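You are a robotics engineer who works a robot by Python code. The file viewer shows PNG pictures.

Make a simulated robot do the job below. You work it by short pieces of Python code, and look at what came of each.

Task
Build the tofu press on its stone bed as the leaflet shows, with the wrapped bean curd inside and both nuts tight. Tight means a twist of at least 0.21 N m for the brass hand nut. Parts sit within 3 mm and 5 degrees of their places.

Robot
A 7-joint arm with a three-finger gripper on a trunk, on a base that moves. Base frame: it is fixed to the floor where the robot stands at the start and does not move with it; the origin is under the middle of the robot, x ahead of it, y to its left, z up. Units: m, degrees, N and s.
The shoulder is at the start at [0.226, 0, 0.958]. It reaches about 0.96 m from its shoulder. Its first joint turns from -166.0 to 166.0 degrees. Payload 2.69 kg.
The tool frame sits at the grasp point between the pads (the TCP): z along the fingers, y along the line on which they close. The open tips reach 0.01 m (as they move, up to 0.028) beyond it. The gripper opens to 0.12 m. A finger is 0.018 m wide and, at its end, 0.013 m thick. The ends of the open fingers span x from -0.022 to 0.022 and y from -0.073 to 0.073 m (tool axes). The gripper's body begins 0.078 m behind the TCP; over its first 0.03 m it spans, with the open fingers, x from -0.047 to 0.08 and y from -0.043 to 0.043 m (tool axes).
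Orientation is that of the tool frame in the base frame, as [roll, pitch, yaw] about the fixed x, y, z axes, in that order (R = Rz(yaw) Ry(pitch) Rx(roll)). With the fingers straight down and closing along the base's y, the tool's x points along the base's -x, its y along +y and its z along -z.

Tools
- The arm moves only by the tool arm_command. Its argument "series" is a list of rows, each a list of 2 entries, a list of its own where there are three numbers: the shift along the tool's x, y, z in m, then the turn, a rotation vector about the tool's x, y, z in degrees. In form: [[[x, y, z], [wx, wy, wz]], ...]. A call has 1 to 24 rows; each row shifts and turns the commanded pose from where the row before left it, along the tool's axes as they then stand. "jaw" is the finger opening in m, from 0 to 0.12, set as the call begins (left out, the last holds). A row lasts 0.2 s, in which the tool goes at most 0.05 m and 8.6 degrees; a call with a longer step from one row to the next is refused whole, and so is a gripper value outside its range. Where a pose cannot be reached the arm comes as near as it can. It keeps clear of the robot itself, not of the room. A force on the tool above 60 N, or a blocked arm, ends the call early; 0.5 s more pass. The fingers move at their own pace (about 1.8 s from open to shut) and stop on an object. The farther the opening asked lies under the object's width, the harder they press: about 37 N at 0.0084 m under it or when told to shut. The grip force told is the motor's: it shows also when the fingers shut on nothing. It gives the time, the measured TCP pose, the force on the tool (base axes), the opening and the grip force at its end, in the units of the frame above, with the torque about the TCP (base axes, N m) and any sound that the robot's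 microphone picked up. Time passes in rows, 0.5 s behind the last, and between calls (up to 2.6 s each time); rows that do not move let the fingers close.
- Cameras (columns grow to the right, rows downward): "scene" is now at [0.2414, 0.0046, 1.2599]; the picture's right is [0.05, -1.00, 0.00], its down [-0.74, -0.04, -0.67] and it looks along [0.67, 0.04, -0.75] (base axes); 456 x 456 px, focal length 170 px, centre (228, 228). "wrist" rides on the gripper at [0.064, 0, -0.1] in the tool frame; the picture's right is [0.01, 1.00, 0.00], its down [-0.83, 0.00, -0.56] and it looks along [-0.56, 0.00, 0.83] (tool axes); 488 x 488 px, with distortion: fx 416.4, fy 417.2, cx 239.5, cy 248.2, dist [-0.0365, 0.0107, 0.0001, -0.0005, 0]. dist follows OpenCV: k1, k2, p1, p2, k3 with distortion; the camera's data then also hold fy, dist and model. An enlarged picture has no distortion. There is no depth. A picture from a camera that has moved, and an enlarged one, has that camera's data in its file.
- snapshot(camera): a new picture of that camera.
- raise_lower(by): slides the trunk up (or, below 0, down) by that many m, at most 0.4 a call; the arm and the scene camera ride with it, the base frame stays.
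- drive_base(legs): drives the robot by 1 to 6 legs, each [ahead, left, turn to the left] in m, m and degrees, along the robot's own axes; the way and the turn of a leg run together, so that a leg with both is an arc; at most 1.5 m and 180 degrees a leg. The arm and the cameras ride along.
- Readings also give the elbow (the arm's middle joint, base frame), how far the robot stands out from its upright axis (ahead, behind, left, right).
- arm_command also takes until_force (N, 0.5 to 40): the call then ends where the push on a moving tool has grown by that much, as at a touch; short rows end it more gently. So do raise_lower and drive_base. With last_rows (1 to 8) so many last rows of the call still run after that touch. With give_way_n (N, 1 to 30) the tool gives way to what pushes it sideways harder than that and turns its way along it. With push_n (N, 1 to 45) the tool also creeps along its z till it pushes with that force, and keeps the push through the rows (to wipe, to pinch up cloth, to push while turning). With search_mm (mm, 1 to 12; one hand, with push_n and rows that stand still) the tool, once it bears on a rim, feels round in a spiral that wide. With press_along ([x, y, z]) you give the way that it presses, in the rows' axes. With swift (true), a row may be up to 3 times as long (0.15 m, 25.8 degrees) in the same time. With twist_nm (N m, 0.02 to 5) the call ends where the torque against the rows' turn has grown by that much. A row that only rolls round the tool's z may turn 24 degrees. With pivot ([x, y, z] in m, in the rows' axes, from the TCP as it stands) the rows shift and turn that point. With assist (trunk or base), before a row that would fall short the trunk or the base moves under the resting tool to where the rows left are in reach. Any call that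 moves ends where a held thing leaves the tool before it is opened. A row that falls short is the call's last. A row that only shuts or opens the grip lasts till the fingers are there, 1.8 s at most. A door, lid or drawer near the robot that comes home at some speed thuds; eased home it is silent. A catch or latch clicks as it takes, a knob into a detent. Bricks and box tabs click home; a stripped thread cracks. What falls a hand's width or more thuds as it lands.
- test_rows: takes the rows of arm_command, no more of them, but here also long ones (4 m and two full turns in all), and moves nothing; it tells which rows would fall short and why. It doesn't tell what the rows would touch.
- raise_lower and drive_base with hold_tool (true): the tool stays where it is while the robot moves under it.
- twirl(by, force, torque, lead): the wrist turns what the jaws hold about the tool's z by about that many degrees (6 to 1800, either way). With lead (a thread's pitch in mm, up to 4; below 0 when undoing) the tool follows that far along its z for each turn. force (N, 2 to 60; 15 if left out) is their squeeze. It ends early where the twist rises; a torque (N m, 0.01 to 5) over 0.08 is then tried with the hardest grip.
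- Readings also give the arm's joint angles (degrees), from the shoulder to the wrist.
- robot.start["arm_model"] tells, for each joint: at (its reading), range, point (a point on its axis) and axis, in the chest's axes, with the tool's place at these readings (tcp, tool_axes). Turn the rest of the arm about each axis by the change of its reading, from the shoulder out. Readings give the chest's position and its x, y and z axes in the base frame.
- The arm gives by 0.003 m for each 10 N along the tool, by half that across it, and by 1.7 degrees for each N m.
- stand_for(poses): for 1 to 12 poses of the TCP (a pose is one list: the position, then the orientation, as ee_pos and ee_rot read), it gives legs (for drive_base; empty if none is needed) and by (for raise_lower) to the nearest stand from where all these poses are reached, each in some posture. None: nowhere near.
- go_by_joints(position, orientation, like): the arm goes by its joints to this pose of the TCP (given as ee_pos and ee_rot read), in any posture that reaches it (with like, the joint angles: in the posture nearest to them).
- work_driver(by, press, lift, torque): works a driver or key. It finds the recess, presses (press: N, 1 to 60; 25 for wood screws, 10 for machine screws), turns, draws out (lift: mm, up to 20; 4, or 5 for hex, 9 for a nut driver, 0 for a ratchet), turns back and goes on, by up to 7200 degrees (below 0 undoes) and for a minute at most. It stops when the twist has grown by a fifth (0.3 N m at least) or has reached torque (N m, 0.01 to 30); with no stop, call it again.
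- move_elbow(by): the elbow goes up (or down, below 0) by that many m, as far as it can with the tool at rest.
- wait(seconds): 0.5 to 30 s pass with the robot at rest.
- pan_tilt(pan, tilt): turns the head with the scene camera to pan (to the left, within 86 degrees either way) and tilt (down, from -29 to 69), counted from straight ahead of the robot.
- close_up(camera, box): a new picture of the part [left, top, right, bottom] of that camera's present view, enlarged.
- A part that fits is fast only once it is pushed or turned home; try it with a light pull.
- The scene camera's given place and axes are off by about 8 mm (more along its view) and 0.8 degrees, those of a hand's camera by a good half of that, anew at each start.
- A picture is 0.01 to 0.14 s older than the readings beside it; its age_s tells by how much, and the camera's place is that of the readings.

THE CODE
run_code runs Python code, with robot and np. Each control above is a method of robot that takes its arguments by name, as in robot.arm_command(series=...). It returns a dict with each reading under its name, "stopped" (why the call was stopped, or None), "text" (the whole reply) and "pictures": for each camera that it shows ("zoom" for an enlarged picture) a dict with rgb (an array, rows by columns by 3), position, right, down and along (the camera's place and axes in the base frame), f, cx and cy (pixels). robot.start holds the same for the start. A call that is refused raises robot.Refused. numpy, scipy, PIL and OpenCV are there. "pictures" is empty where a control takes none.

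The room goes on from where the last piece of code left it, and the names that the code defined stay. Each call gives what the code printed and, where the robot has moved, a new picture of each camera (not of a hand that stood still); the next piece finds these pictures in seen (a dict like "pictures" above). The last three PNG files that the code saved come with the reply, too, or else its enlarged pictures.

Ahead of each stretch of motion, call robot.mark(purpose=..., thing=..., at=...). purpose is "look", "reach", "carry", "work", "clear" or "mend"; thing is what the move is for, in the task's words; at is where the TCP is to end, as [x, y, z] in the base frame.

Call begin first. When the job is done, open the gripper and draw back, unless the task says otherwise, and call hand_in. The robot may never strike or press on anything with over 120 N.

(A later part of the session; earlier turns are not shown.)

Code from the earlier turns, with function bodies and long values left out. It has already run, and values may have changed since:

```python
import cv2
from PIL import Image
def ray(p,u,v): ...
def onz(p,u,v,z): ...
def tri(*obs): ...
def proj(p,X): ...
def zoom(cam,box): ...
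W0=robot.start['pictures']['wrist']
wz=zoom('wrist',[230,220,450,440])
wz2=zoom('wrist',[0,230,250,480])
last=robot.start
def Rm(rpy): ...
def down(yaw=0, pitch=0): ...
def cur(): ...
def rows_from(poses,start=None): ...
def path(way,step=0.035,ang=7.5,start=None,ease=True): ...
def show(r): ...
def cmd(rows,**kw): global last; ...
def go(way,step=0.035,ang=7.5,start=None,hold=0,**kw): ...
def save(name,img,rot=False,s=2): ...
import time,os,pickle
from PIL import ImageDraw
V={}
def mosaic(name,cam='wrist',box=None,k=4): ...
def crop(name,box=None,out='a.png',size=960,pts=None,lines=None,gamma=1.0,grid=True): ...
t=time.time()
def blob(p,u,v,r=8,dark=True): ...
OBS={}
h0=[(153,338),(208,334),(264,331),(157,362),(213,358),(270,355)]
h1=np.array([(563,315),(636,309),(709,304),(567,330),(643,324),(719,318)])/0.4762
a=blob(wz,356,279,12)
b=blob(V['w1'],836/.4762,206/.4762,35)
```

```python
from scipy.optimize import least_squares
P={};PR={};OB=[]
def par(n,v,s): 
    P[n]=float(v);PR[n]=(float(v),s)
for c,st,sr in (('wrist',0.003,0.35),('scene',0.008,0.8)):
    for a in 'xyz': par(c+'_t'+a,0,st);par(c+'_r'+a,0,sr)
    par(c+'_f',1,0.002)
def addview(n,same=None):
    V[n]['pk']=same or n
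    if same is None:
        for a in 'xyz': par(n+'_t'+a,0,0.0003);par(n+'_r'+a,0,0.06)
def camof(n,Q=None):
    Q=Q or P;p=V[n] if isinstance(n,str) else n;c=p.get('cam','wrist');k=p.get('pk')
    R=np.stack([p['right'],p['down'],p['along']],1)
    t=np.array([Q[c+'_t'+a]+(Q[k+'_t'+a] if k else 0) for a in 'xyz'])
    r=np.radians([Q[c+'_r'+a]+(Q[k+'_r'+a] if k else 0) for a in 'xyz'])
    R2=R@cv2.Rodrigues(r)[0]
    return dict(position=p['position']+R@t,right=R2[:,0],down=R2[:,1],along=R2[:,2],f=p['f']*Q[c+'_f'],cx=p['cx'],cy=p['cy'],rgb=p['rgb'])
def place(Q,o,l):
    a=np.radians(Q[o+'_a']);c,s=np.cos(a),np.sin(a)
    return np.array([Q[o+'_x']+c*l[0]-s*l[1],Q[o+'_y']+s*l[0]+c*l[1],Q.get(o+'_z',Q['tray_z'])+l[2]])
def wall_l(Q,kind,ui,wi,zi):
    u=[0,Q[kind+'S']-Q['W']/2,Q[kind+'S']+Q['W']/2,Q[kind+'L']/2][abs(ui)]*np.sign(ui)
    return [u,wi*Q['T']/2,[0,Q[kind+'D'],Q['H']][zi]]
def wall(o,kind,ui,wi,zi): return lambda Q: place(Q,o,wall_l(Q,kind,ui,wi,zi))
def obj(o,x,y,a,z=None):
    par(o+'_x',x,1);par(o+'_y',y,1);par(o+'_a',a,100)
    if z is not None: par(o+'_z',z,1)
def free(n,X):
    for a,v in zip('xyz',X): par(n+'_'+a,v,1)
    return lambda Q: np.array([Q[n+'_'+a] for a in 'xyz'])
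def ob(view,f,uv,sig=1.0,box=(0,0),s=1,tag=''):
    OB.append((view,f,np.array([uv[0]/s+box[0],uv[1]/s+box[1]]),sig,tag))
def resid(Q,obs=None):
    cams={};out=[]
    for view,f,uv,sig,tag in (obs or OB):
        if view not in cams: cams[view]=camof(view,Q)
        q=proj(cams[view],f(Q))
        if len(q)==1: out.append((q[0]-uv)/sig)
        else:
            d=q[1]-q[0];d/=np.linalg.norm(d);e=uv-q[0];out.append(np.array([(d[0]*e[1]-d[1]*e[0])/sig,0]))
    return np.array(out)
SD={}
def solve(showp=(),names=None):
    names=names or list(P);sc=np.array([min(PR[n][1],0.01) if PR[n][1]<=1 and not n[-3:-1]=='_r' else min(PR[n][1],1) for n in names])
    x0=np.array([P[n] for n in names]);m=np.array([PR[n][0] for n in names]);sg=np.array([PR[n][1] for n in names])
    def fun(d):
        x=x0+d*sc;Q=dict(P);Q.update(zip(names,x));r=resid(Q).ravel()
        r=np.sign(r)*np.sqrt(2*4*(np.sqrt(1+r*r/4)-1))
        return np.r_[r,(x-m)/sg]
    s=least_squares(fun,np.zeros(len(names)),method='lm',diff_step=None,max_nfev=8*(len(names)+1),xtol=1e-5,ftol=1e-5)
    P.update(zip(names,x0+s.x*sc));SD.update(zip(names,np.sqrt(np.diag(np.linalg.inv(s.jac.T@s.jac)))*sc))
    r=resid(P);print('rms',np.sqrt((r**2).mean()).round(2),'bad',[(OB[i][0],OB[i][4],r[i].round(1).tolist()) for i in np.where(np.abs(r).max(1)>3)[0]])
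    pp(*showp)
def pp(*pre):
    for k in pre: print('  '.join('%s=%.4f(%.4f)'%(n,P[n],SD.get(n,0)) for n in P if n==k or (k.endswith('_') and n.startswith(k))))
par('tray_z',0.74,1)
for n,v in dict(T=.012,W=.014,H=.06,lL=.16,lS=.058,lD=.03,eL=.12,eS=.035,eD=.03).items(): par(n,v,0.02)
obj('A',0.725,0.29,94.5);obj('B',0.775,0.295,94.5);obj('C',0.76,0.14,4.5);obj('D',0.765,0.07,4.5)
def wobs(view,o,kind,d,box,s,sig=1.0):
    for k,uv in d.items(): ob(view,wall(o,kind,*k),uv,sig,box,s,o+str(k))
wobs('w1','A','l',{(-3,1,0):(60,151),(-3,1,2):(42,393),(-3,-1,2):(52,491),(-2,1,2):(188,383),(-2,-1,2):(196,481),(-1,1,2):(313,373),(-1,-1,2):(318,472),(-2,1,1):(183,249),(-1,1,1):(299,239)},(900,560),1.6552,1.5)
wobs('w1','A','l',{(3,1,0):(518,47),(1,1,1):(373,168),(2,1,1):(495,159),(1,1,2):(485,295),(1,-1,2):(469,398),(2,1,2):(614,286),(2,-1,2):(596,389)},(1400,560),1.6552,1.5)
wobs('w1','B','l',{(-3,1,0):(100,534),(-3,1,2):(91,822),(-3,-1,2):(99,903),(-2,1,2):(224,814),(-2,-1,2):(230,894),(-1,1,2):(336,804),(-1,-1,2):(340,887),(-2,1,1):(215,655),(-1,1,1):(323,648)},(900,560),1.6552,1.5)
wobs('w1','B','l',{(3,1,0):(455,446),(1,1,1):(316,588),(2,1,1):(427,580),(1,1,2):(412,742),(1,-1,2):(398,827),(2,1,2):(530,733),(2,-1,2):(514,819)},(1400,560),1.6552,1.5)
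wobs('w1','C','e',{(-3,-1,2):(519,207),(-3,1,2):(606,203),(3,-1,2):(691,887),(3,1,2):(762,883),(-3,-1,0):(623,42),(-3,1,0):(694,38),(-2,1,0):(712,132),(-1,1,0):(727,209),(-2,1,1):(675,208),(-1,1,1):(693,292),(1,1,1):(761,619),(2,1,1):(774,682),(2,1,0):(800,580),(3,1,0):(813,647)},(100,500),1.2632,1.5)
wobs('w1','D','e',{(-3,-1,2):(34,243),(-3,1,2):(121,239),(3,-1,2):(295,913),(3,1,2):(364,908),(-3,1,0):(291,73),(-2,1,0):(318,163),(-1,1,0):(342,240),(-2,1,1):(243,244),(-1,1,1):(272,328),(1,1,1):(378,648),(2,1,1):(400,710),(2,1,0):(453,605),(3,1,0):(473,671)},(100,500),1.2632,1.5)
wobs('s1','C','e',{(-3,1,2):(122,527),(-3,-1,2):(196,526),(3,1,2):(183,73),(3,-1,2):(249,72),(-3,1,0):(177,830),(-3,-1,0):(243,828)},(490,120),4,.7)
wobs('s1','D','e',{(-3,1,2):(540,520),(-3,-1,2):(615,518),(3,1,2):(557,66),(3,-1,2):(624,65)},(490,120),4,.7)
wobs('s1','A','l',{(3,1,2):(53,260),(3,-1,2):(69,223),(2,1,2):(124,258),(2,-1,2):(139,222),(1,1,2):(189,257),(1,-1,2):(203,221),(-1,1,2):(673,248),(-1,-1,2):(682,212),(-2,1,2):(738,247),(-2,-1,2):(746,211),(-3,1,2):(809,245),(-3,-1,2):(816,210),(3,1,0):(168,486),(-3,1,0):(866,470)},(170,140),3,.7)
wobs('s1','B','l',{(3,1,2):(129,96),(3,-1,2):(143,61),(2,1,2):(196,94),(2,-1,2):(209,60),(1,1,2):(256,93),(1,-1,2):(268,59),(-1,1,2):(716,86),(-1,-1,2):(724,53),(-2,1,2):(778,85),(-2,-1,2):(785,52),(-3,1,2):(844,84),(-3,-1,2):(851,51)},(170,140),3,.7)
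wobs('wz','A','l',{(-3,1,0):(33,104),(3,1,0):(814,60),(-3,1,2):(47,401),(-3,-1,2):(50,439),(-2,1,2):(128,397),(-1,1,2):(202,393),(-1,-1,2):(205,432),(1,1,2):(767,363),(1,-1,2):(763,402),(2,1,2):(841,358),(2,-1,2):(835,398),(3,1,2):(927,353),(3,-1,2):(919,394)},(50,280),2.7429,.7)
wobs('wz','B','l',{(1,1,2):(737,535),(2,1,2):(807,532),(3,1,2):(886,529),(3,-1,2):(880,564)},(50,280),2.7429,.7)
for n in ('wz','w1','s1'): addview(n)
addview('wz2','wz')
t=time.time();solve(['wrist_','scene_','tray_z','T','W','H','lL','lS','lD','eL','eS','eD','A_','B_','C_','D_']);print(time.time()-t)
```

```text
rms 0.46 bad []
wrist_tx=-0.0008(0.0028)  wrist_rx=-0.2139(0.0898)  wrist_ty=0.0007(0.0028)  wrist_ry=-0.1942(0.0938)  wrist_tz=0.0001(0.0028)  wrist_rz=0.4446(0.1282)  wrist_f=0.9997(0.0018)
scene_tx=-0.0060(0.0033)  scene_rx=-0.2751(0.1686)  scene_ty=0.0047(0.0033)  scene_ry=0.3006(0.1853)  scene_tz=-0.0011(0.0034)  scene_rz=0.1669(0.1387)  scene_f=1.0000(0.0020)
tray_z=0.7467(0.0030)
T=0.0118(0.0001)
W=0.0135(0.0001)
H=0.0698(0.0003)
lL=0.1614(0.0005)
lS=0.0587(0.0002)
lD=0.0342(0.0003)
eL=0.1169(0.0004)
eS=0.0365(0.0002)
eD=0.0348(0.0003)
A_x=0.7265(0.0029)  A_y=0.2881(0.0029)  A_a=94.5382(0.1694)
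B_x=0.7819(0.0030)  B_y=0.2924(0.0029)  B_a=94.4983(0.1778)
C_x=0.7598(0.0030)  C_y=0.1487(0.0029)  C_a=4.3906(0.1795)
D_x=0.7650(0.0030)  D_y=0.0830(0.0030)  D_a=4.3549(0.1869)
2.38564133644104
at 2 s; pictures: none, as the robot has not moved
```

```python
crop('s1',[720,220,900,540],'a.png');crop('wz2',[0,60,220,400],'b.png')
mosaic('s1b','scene',[60,120,210,290],4);crop('s1b',out='c.png')
```

```text
a.png box [720, 220, 900, 540] scale 3.0
b.png box [0, 60, 220, 400] scale 2.8235
c.png box [0, 0, 600, 680] scale 1.4118
at 2 s; pictures: a.png, b.png, c.png
```

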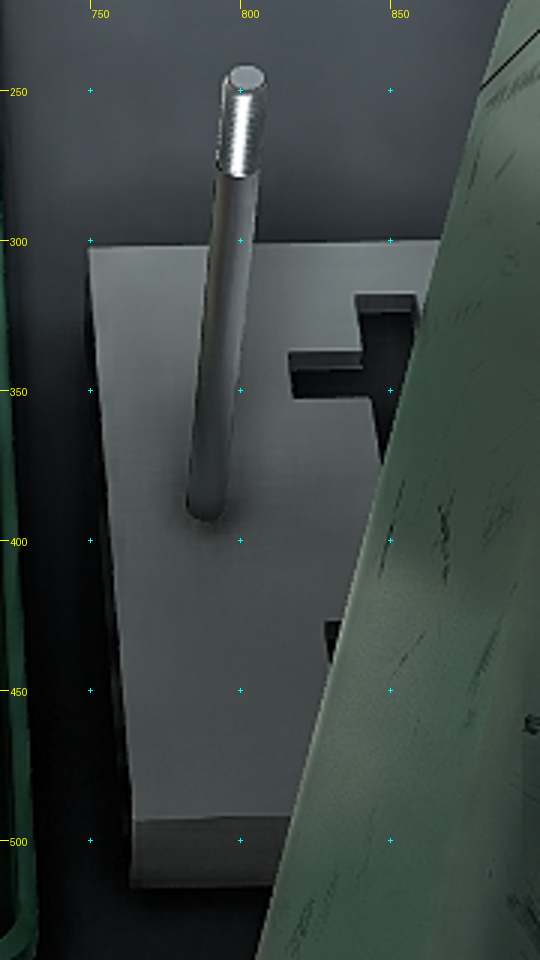

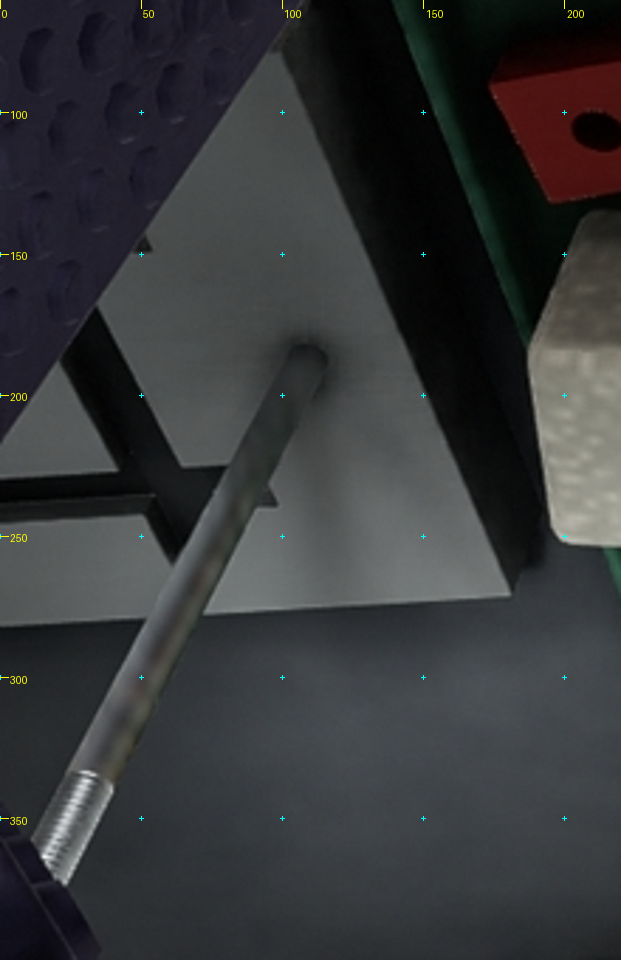

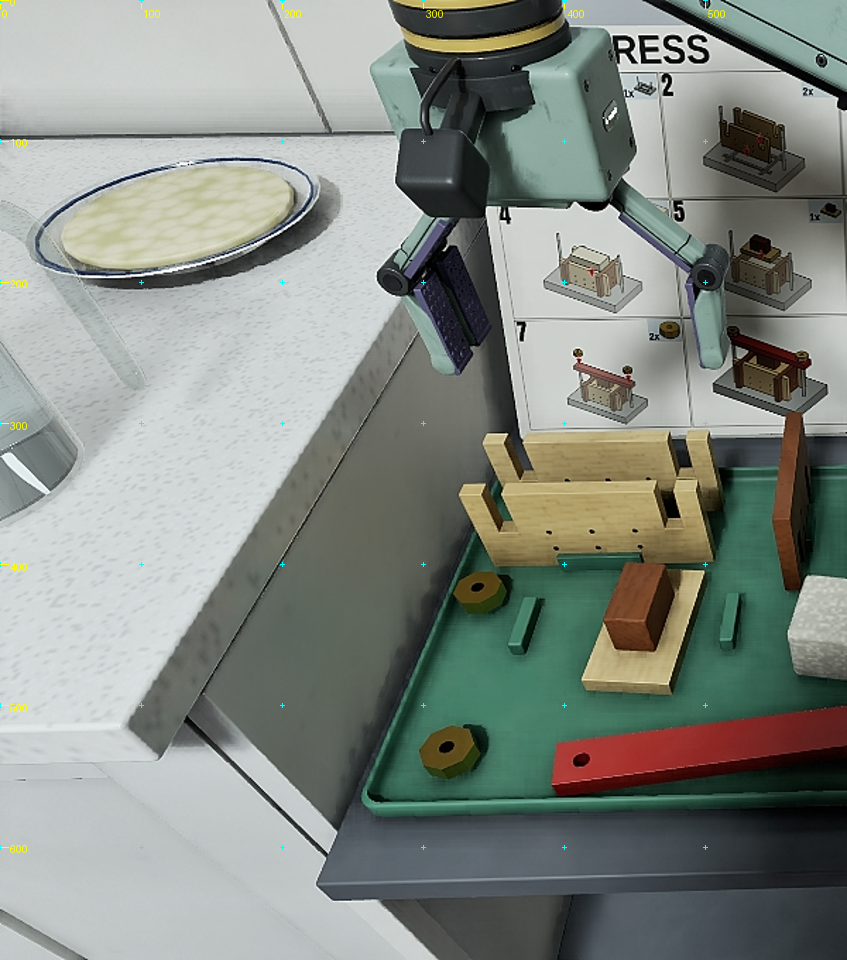

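```python
addview('s1b','s1')
def T2(*o): return tri(*[(camof(n),u,v) for n,u,v in o])
def Z(n,u,v,z,box=(0,0),s=1): return onz(camof(n),u/s+box[0],v/s+box[1],z).round(4)
sa=lambda u,v:('s1',720+u/3,220+v/3);wb=lambda u,v:('wz2',u/2.8235,60+v/2.8235)
print('far corner',T2(sa(89,249),wb(511,595)))
print('near corner',T2(sa(134,821),wb(283,52)))
print('rod base',T2(sa(205,507),wb(307,361)))
print('thread start',T2(sa(238,165),wb(92,787)))
print('groove far end',T2(sa(288,352),wb(278,506)))
print('groove near end',T2(sa(324,622),wb(153,251)))
print('table corner',Z('s1b',318,884,0.742,s=1.4118))
for z in (0.86,0.9,0.92): print('counter',Z('s1b',127,727,z,s=1.4118),Z('s1b',400,305,z,s=1.4118))
W0.update(cam='wrist',pk='wz');V['W0']=W0
print('cab',onz(W0,416,162,0.742),onz(W0,447,162,0.742))
print('nut near',Z('s1',186/1.0667,527/1.0667,0.7627))
print('lid knob',T2(('w1',483/.4762,235/.4762),('s1',433/1.0667,319/1.0667)),T2(('w1',570/.4762,77/.4762),('s1',365/1.0667,384/1.0667)))
print('leaflet',Z('w1',810,550,0.742,s=.4762),Z('w1',55,600,0.742,s=.4762))
```

```text
far corner (array([0.7134, 0.0044, 0.7655]), [0.0002, 0.0002])
near corner (array([ 0.5637, -0.0074,  0.7638]), [0.0004, 0.0004])
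rod base (array([ 0.639 , -0.021 ,  0.7675]), [0.0005, 0.0005])
thread start (array([ 0.6402, -0.021 ,  0.8651]), [0.0005, 0.0005])
groove far end (array([ 0.684 , -0.0393,  0.7659]), [0.0001, 0.0001])
groove near end (array([ 0.6117, -0.045 ,  0.7652]), [0.0001, 0.0001])
table corner [0.4655 0.3813 0.742 ]
counter [0.4901 0.4315 0.86  ] [0.8789 0.4618 0.86  ]
counter [0.4646 0.3891 0.9   ] [0.8144 0.4164 0.9   ]
counter [0.4519 0.368  0.92  ] [0.7821 0.3937 0.92  ]
cab [0.4555577  0.34711688 0.742     ] [0.45527105 0.37565521 0.742     ]
nut near [0.547  0.3311 0.7627]
lid knob (array([0.6812, 0.2232, 0.7911]), [0.0004, 0.0004]) (array([0.6307, 0.2512, 0.7881]), [0.0003, 0.0003])
leaflet [0.8663 0.4024 0.742 ] [ 0.8997 -0.0185  0.742 ]
at 2 s; pictures: none, as the robot has not moved
```

```python
way=[([P['A_x'],P['A_y'],0.88],down(-85.5))]
print(robot.test_rows(series=rows_from(path(way)))['text'])
robot.mark(purpose='reach',thing='first long wall',at=[P['A_x'],P['A_y'],0.817])
r=go(way,jaw=0.04)
mosaic('w2');addview('w2');crop('w2',gamma=0.8)
mosaic('s2','scene',[120,150,210,240],6);addview('s2');crop('s2',out='b.png')
```

```text
every row is in reach
t 5.5 pos [0.7278, 0.289, 0.8815] rot [179.6, -0.1, 94.1] F [-0.2, 1.1, 0.5] T [-0.04, 0.0, -0.04] gap 0.04 grip 0.1 stop None
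   q [11.7, 108.1, -87.6, 79.8, -72.9, 95.2, -24.9] elbow [0.5687, -0.0327, 1.0697] chest [0.1272, 0.0009, 0.9593]
   + joints allow a turn about the tool's z of [200.0, -140.0]
a.png box [0, 0, 2016, 2016] scale 0.4762
b.png box [0, 0, 540, 540] scale 1.7778
at 5 s; pictures: scene, wrist, a.png, b.png
```

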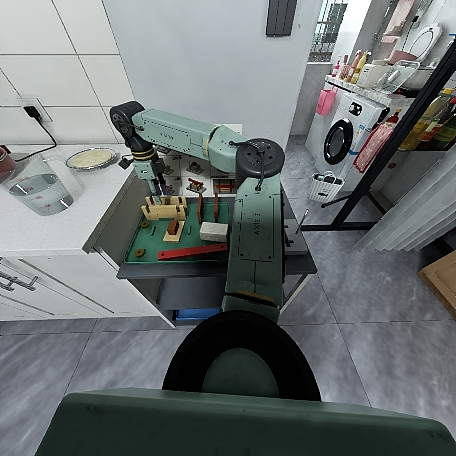

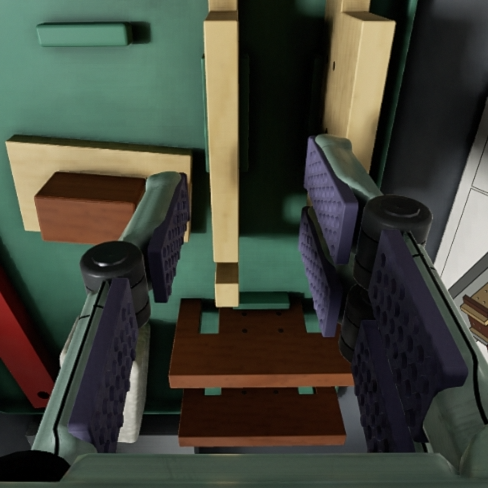

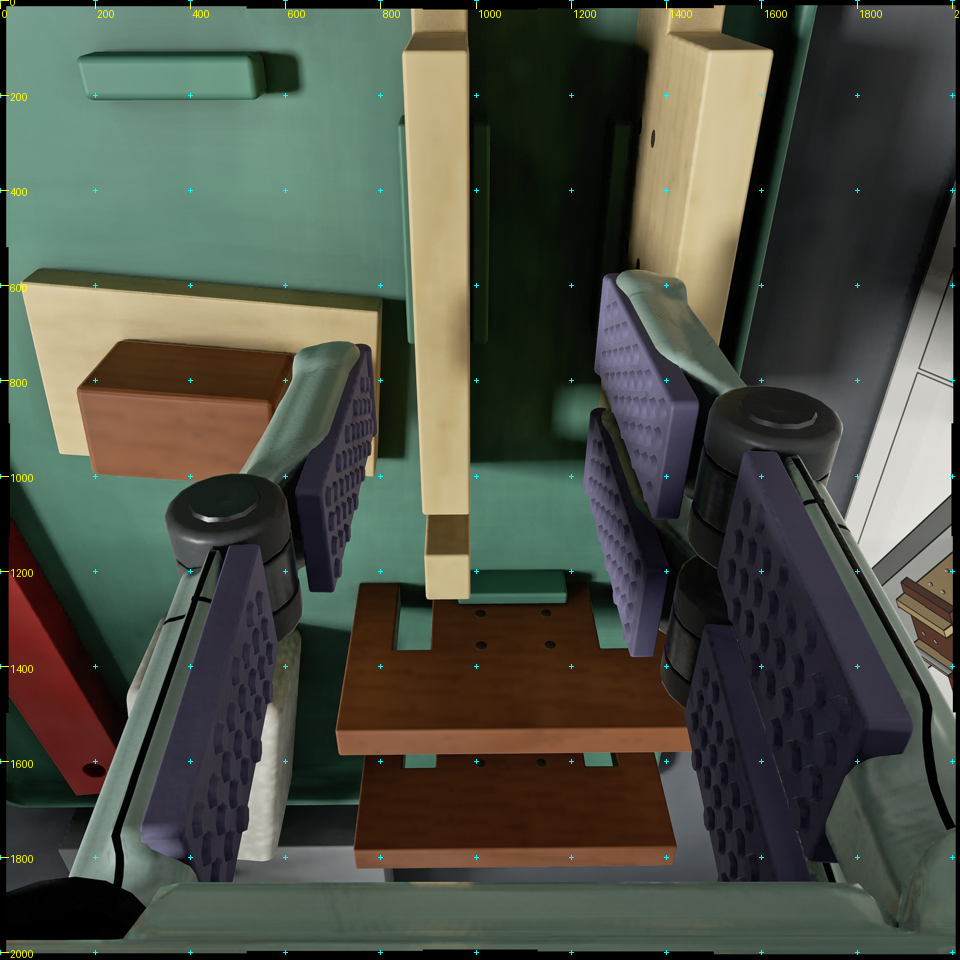

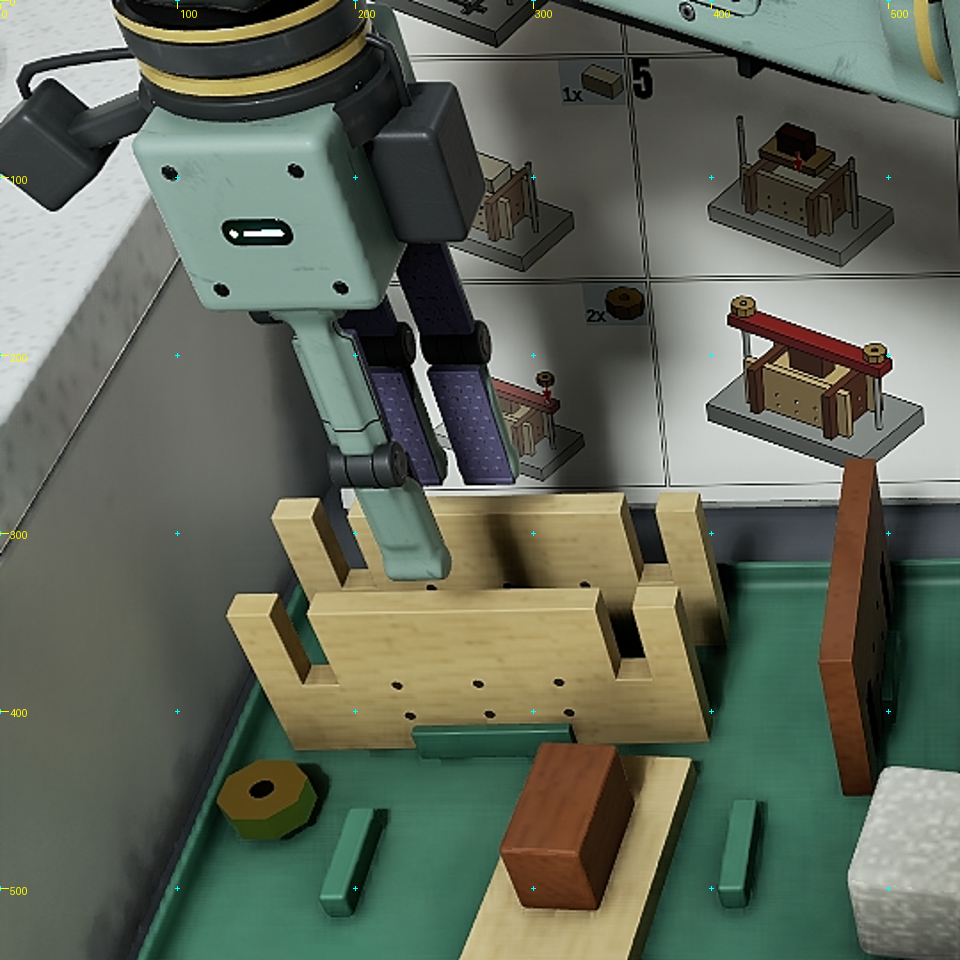

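```python
crop('w2',[820,40,1660,300],'a.png');crop('w2',[680,1040,1480,1840],'b.png',gamma=0.7)
mosaic('s2b','scene',[250,195,330,275],6);addview('s2b','s2');crop('s2b',out='c.png',gamma=0.8)
```

```text
a.png box [820, 40, 1660, 300] scale 1.1429
b.png box [680, 1040, 1480, 1840] scale 1.2
c.png box [0, 0, 480, 480] scale 2.0
at 5 s; pictures: a.png, b.png, c.png
```

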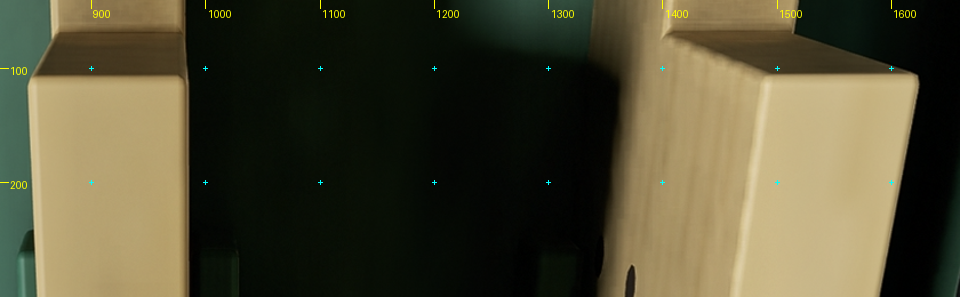

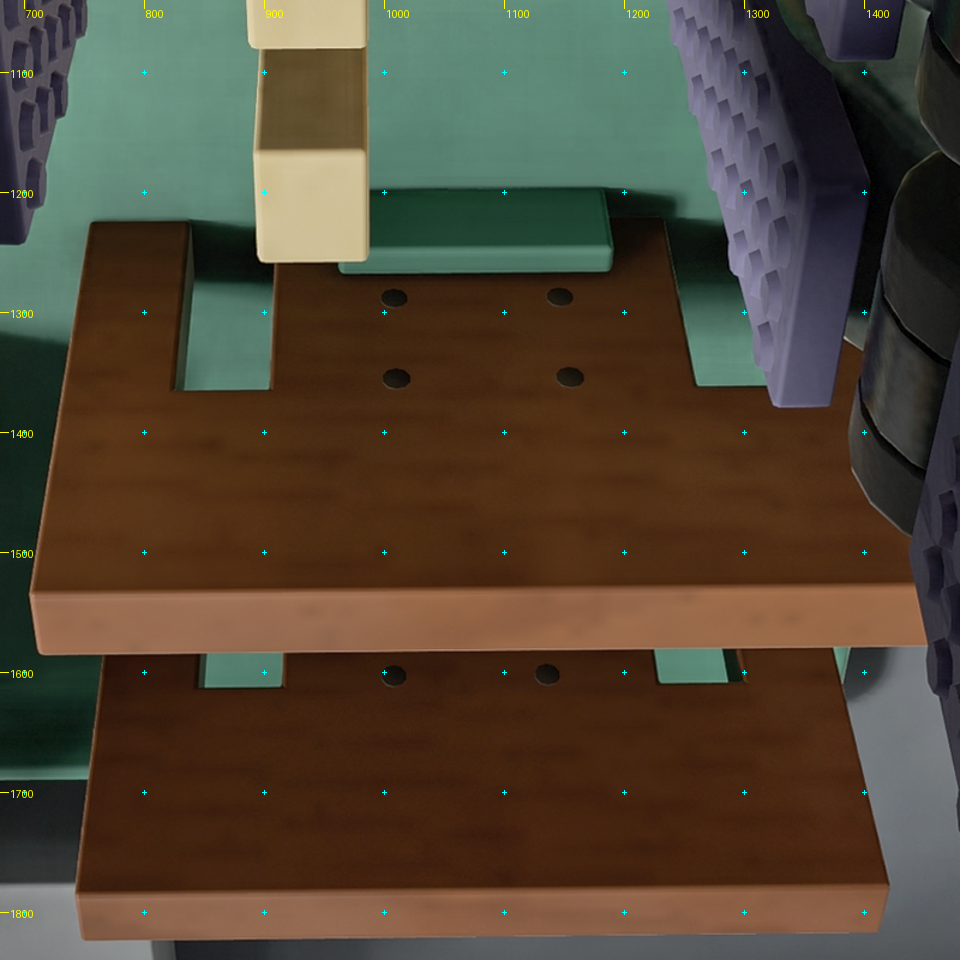

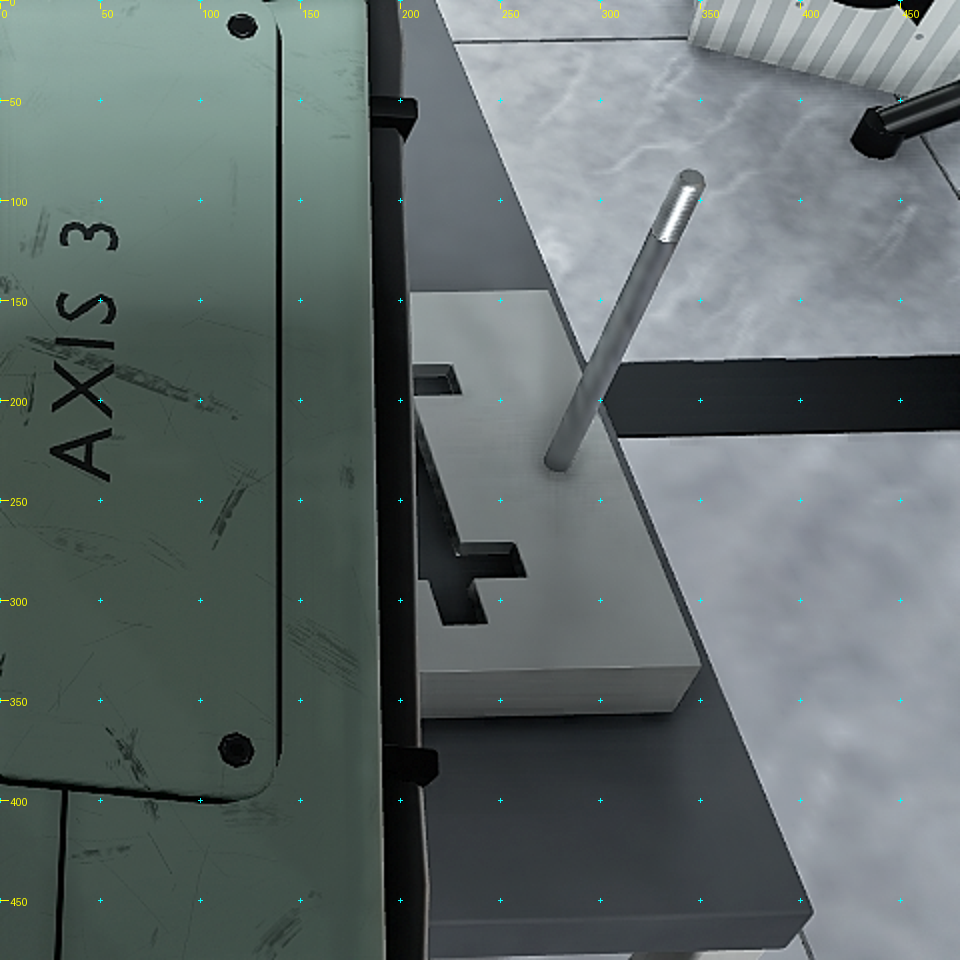

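```python
wobs('w2','A','l',{(1,1,2):(28,76),(1,-1,2):(188,75),(1,1,1):(53,32),(1,-1,1):(185,31)},(820,40),1.1429,1.5)
wobs('w2','B','l',{(1,1,2):(763,74),(1,-1,2):(921,73),(1,1,1):(664,31),(1,-1,1):(794,30)},(820,40),1.1429,1.5)
wobs('w2','A','l',{(-1,1,2):(248,49),(-1,-1,2):(367,48),(-2,1,2):(253,150),(-2,-1,2):(368,149),(-3,1,2):(258,263),(-3,-1,2):(369,262)},(680,1040),1.2,1.5)
wobs('w2','C','e',{(-3,1,0):(90,222),(-2,1,0):(189,221),(1,1,0):(665,217),(-2,1,1):(172,391),(-1,1,1):(272,390),(1,1,1):(695,386),(-3,1,2):(30,591),(-3,-1,2):(38,655)},(680,1040),1.2,1.5)
wobs('w2','D','e',{(-2,1,1):(195,688),(-1,1,1):(283,687),(1,1,1):(657,684),(2,1,1):(746,683),(-3,1,2):(75,892),(-3,-1,2):(82,941),(3,1,2):(890,884),(3,-1,2):(878,932)},(680,1040),1.2,1.5)
obj('bed',0.648,-0.126,94.5,0.7655)
for n,v in dict(bL=.25,bW=.15,gL=.164,gE=.12,gW=.014,gD=.006,rS=.105,rH=.12,rT=.1,bH=.022).items(): par(n,v,0.02)
def E(o,expr):
    c=compile(expr,'e','eval')
    def f(Q):
        l=eval(c,{'np':np},Q)
        return place(Q,o,l) if np.ndim(l)==1 else np.array([place(Q,o,k) for k in l])
    return f
def eobs(view,o,d,box=(0,0),s=1,sig=1.0):
    for k,uv in (d.items() if isinstance(d,dict) else d): ob(view,E(o,k),uv,sig,box,s,o+':'+k)
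eobs('s1','bed',{'bL/2,-bW/2,0':(89,249),'bL/2,bW/2,0':(134,821),'bL/2,bW/2,-bH':(131,887),'rS,0,0':(205,507),'rS,0,rH':(247,77),'rS,0,rT':(238,165),'gL/2,-eS-gW/2,0':(288,352),'gL/2,-eS+gW/2,0':(294,398),'lS+gW/2,-gE/2,0':(355,295),'lS-gW/2,-gE/2,0':(416,294),'lS+gW/2,-eS-gW/2,0':(362,351),'lS+gW/2,-eS+gW/2,0':(370,397),'gL/2,eS-gW/2,0':(324,622),'(0,-eS-gW/2,-gD),(.1,-eS-gW/2,-gD)':(325,369)},(720,220),3,.7)
eobs('s2b','bed',{'-bL/2,-bW/2,0':(548,289),'-bL/2,bW/2,0':(701,667),'-bL/2,bW/2,-bH':(673,712),'-rS,0,0':(557,462),'-rS,0,rH':(692,177),'-rS,0,rT':(665,234),'-gL/2,-eS-gW/2,0':(453,364),'-gL/2,-eS+gW/2,0':(463,394),'-gL/2,eS-gW/2,0':(515,542),'-gL/2,eS+gW/2,0':(528,577),'-lS-gW/2,gE/2,0':(488,624),'-lS+gW/2,gE/2,0':(442,625),'-lS-gW/2,eS+gW/2,0':(473,578),'-lS+gW/2,eS+gW/2,0':(428,579)},(0,0),2,.7)
eobs('wz2','bed',{'bL/2,-bW/2,0':(511,595),'bL/2,bW/2,0':(283,52),'rS,0,0':(307,361),'rS,0,rT':(92,787),'gL/2,-eS-gW/2,0':(278,506),'gL/2,eS-gW/2,0':(153,251),'lS+gW/2,-eS+gW/2,0':(181,467),'lS-gW/2,-eS+gW/2,0':(119,471),'lS-gW/2,-eS-gW/2,0':(144,513)},(0,60),2.8235,.7)
wobs('s2','A','l',{(3,1,2):(226,615),(3,-1,2):(236,594),(-3,1,2):(675,608),(-3,-1,2):(679,586),(3,1,0):(295,750),(-3,1,0):(708,741)},(0,0),1.7778,.7)
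wobs('s2','C','e',{(-3,1,2):(819,662),(-3,-1,2):(852,661),(3,1,2):(846,460),(3,-1,2):(875,459)},(0,0),1.7778,.7)
ALL=['wrist_','scene_','tray_z','T','W','H','lL','lS','lD','eL','eS','eD','A_','B_','C_','D_','bed_','bL','bW','gL','gE','gW','gD','rS','rH','rT','bH']
solve(ALL)
```

```text
rms 0.57 bad []
wrist_tx=-0.0009(0.0006)  wrist_rx=-0.3821(0.0570)  wrist_ty=-0.0040(0.0016)  wrist_ry=-0.1074(0.0816)  wrist_tz=-0.0032(0.0024)  wrist_rz=0.5450(0.1158)  wrist_f=1.0012(0.0015)
scene_tx=-0.0083(0.0015)  scene_rx=-0.3156(0.1060)  scene_ty=0.0082(0.0022)  scene_ry=0.3806(0.1228)  scene_tz=-0.0034(0.0027)  scene_rz=0.3624(0.1132)  scene_f=1.0000(0.0019)
tray_z=0.7474(0.0029)
T=0.0119(0.0001)
W=0.0135(0.0001)
H=0.0695(0.0002)
lL=0.1614(0.0004)
lS=0.0586(0.0001)
lD=0.0341(0.0003)
eL=0.1166(0.0003)
eS=0.0363(0.0001)
eD=0.0351(0.0002)
A_x=0.7216(0.0005)  A_y=0.2883(0.0005)  A_a=94.2166(0.1429)
B_x=0.7770(0.0005)  B_y=0.2925(0.0005)  B_a=94.2099(0.1530)
C_x=0.7542(0.0004)  C_y=0.1490(0.0004)  C_a=4.1802(0.1592)
D_x=0.7590(0.0005)  D_y=0.0836(0.0005)  D_a=4.1405(0.1674)
bed_x=0.6411(0.0010)  bed_y=-0.1228(0.0009)  bed_a=94.1615(0.1642)  bed_z=0.7662(0.0031)
bL=0.2455(0.0009)
bW=0.1513(0.0006)
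gL=0.1633(0.0006)
gE=0.1188(0.0007)
gW=0.0133(0.0002)
gD=0.0058(0.0007)
rS=0.1030(0.0004)
rH=0.1208(0.0006)
rT=0.0996(0.0004)
bH=0.0240(0.0006)
at 5 s; pictures: none, as the robot has not moved
```

```python
tg=[P['A_x'],P['A_y'],0.817]
robot.mark(purpose='reach',thing='first long wall',at=tg)
r=go([([tg[0],tg[1],0.85],down(-85.8)),(tg,None)],step=0.018)
print(tg)
```

```text
t 6.8 pos [0.7216, 0.2871, 0.8153] rot [-179.9, 0.0, 94.8] F [-0.4, -0.6, -0.2] T [-0.01, 0.02, 0.01] gap 0.04 grip 0.1 stop None
   q [12.9, 103.5, -91.1, 84.5, -76.3, 90.1, -23.2] elbow [0.575, -0.0442, 1.0446] chest [0.1273, 0.0009, 0.9593]
   + joints allow a turn about the tool's z of [200.0, -150.0]
[np.float64(0.7216359474684829), np.float64(0.28832472631742667), 0.817]
at 7 s; pictures: scene, wrist
```

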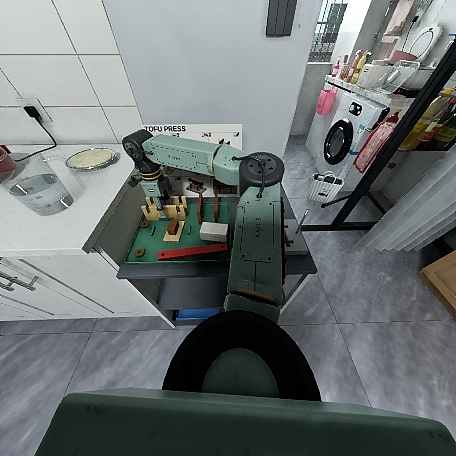

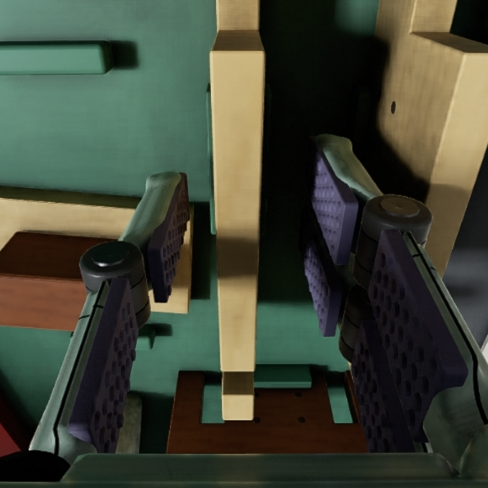

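```python
a=zoom('scene',[135,110,255,230]);save('b.png',a['rgb'])
r=go([(tg,down(-85.8))],jaw=0.0,hold=4)
mosaic('w3');addview('w3');crop('w3',gamma=0.8)
mosaic('s3','scene',[125,160,201,236],6);addview('s3');crop('s3',out='c.png')
```

```text
t 7.8 pos [0.7215, 0.2886, 0.8181] rot [-179.7, -0.1, 94.3] F [-1.6, -0.3, 0.5] T [0.01, 0.06, 0.03] gap 0.0121 grip 33.0 stop None
   q [12.7, 103.6, -91.0, 84.3, -76.1, 90.3, -22.8] elbow [0.5745, -0.0425, 1.0441] chest [0.1272, 0.0009, 0.9593]
   + mean force [-0.9, -0.16, 0.15]
   + joints allow a turn about the tool's z of [200.0, -150.0]
a.png box [0, 0, 2016, 2016] scale 0.4762
c.png box [0, 0, 456, 456] scale 2.1053
at 8 s; pictures: scene, wrist, b.png, a.png, c.png
```

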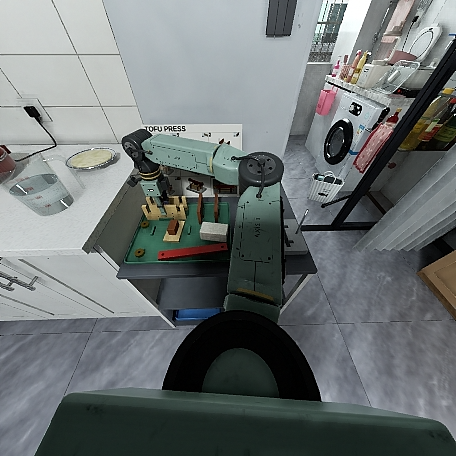

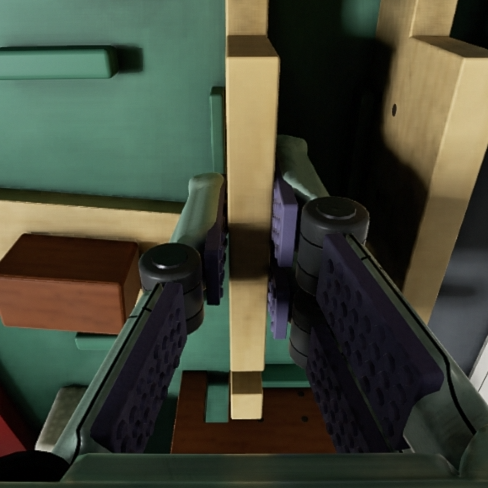

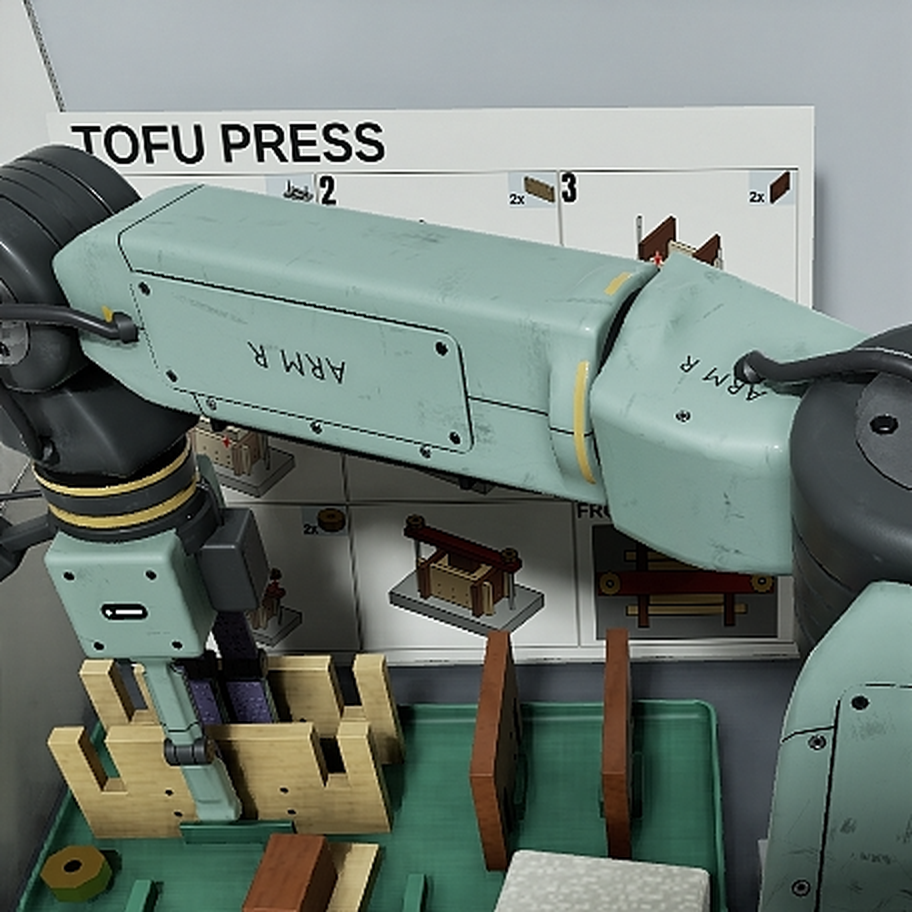

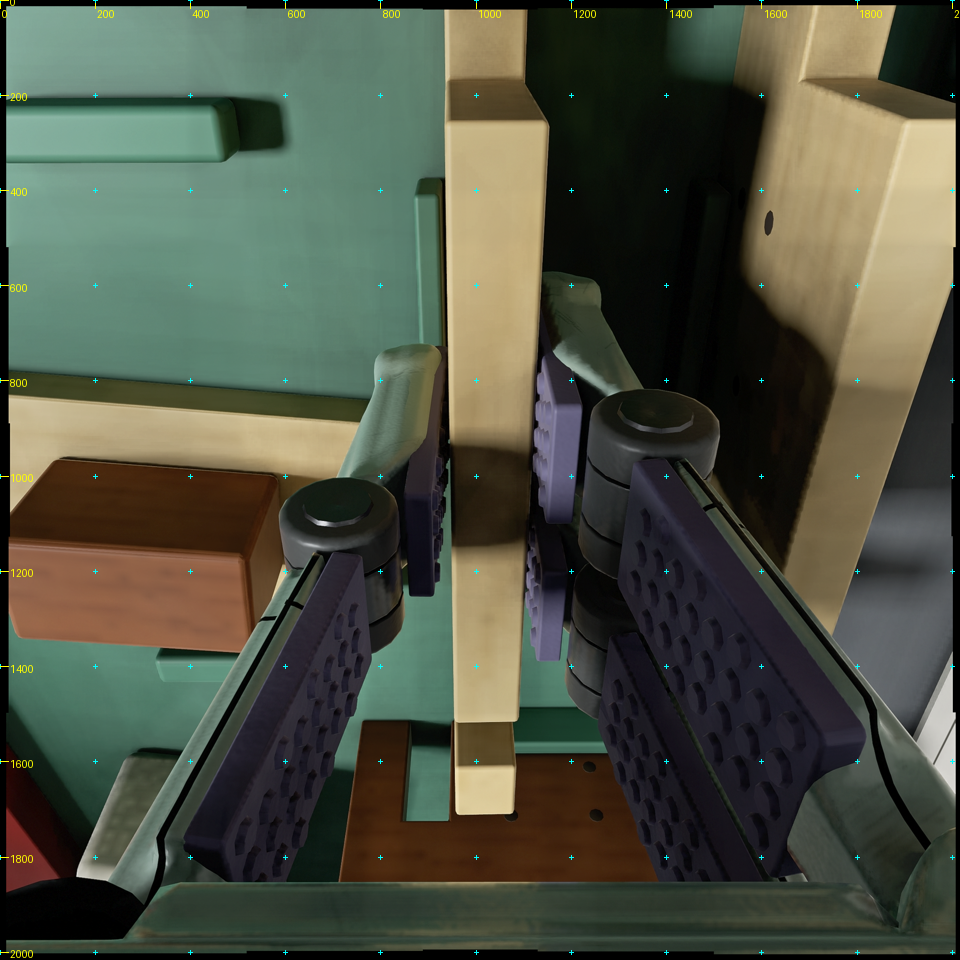

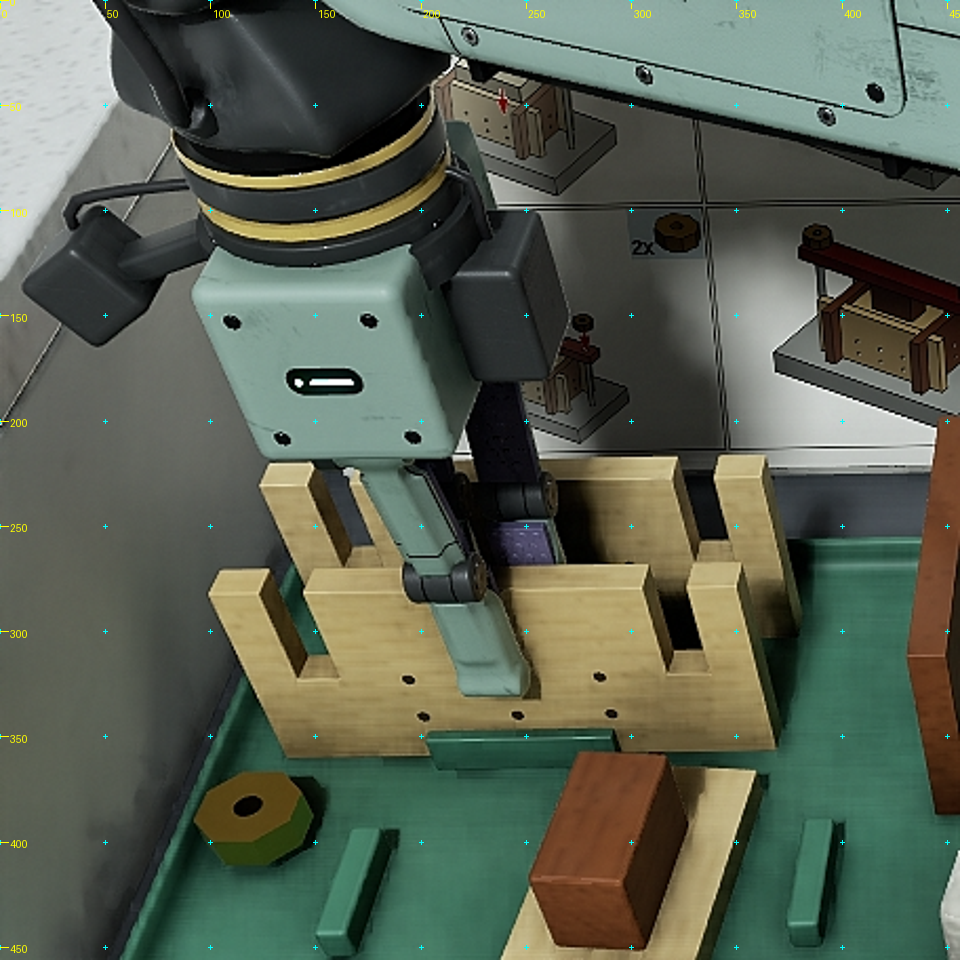

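```python
crop('w3',[880,100,1200,320],'a.png');crop('w3',[700,1440,1300,1760],'b.png',gamma=0.8);crop('s3',[85,205,385,370],'c.png')
```

```text
a.png box [880, 100, 1200, 320] scale 3.0
b.png box [700, 1440, 1300, 1760] scale 1.6
c.png box [85, 205, 385, 370] scale 3.2
at 8 s; pictures: a.png, b.png, c.png
```

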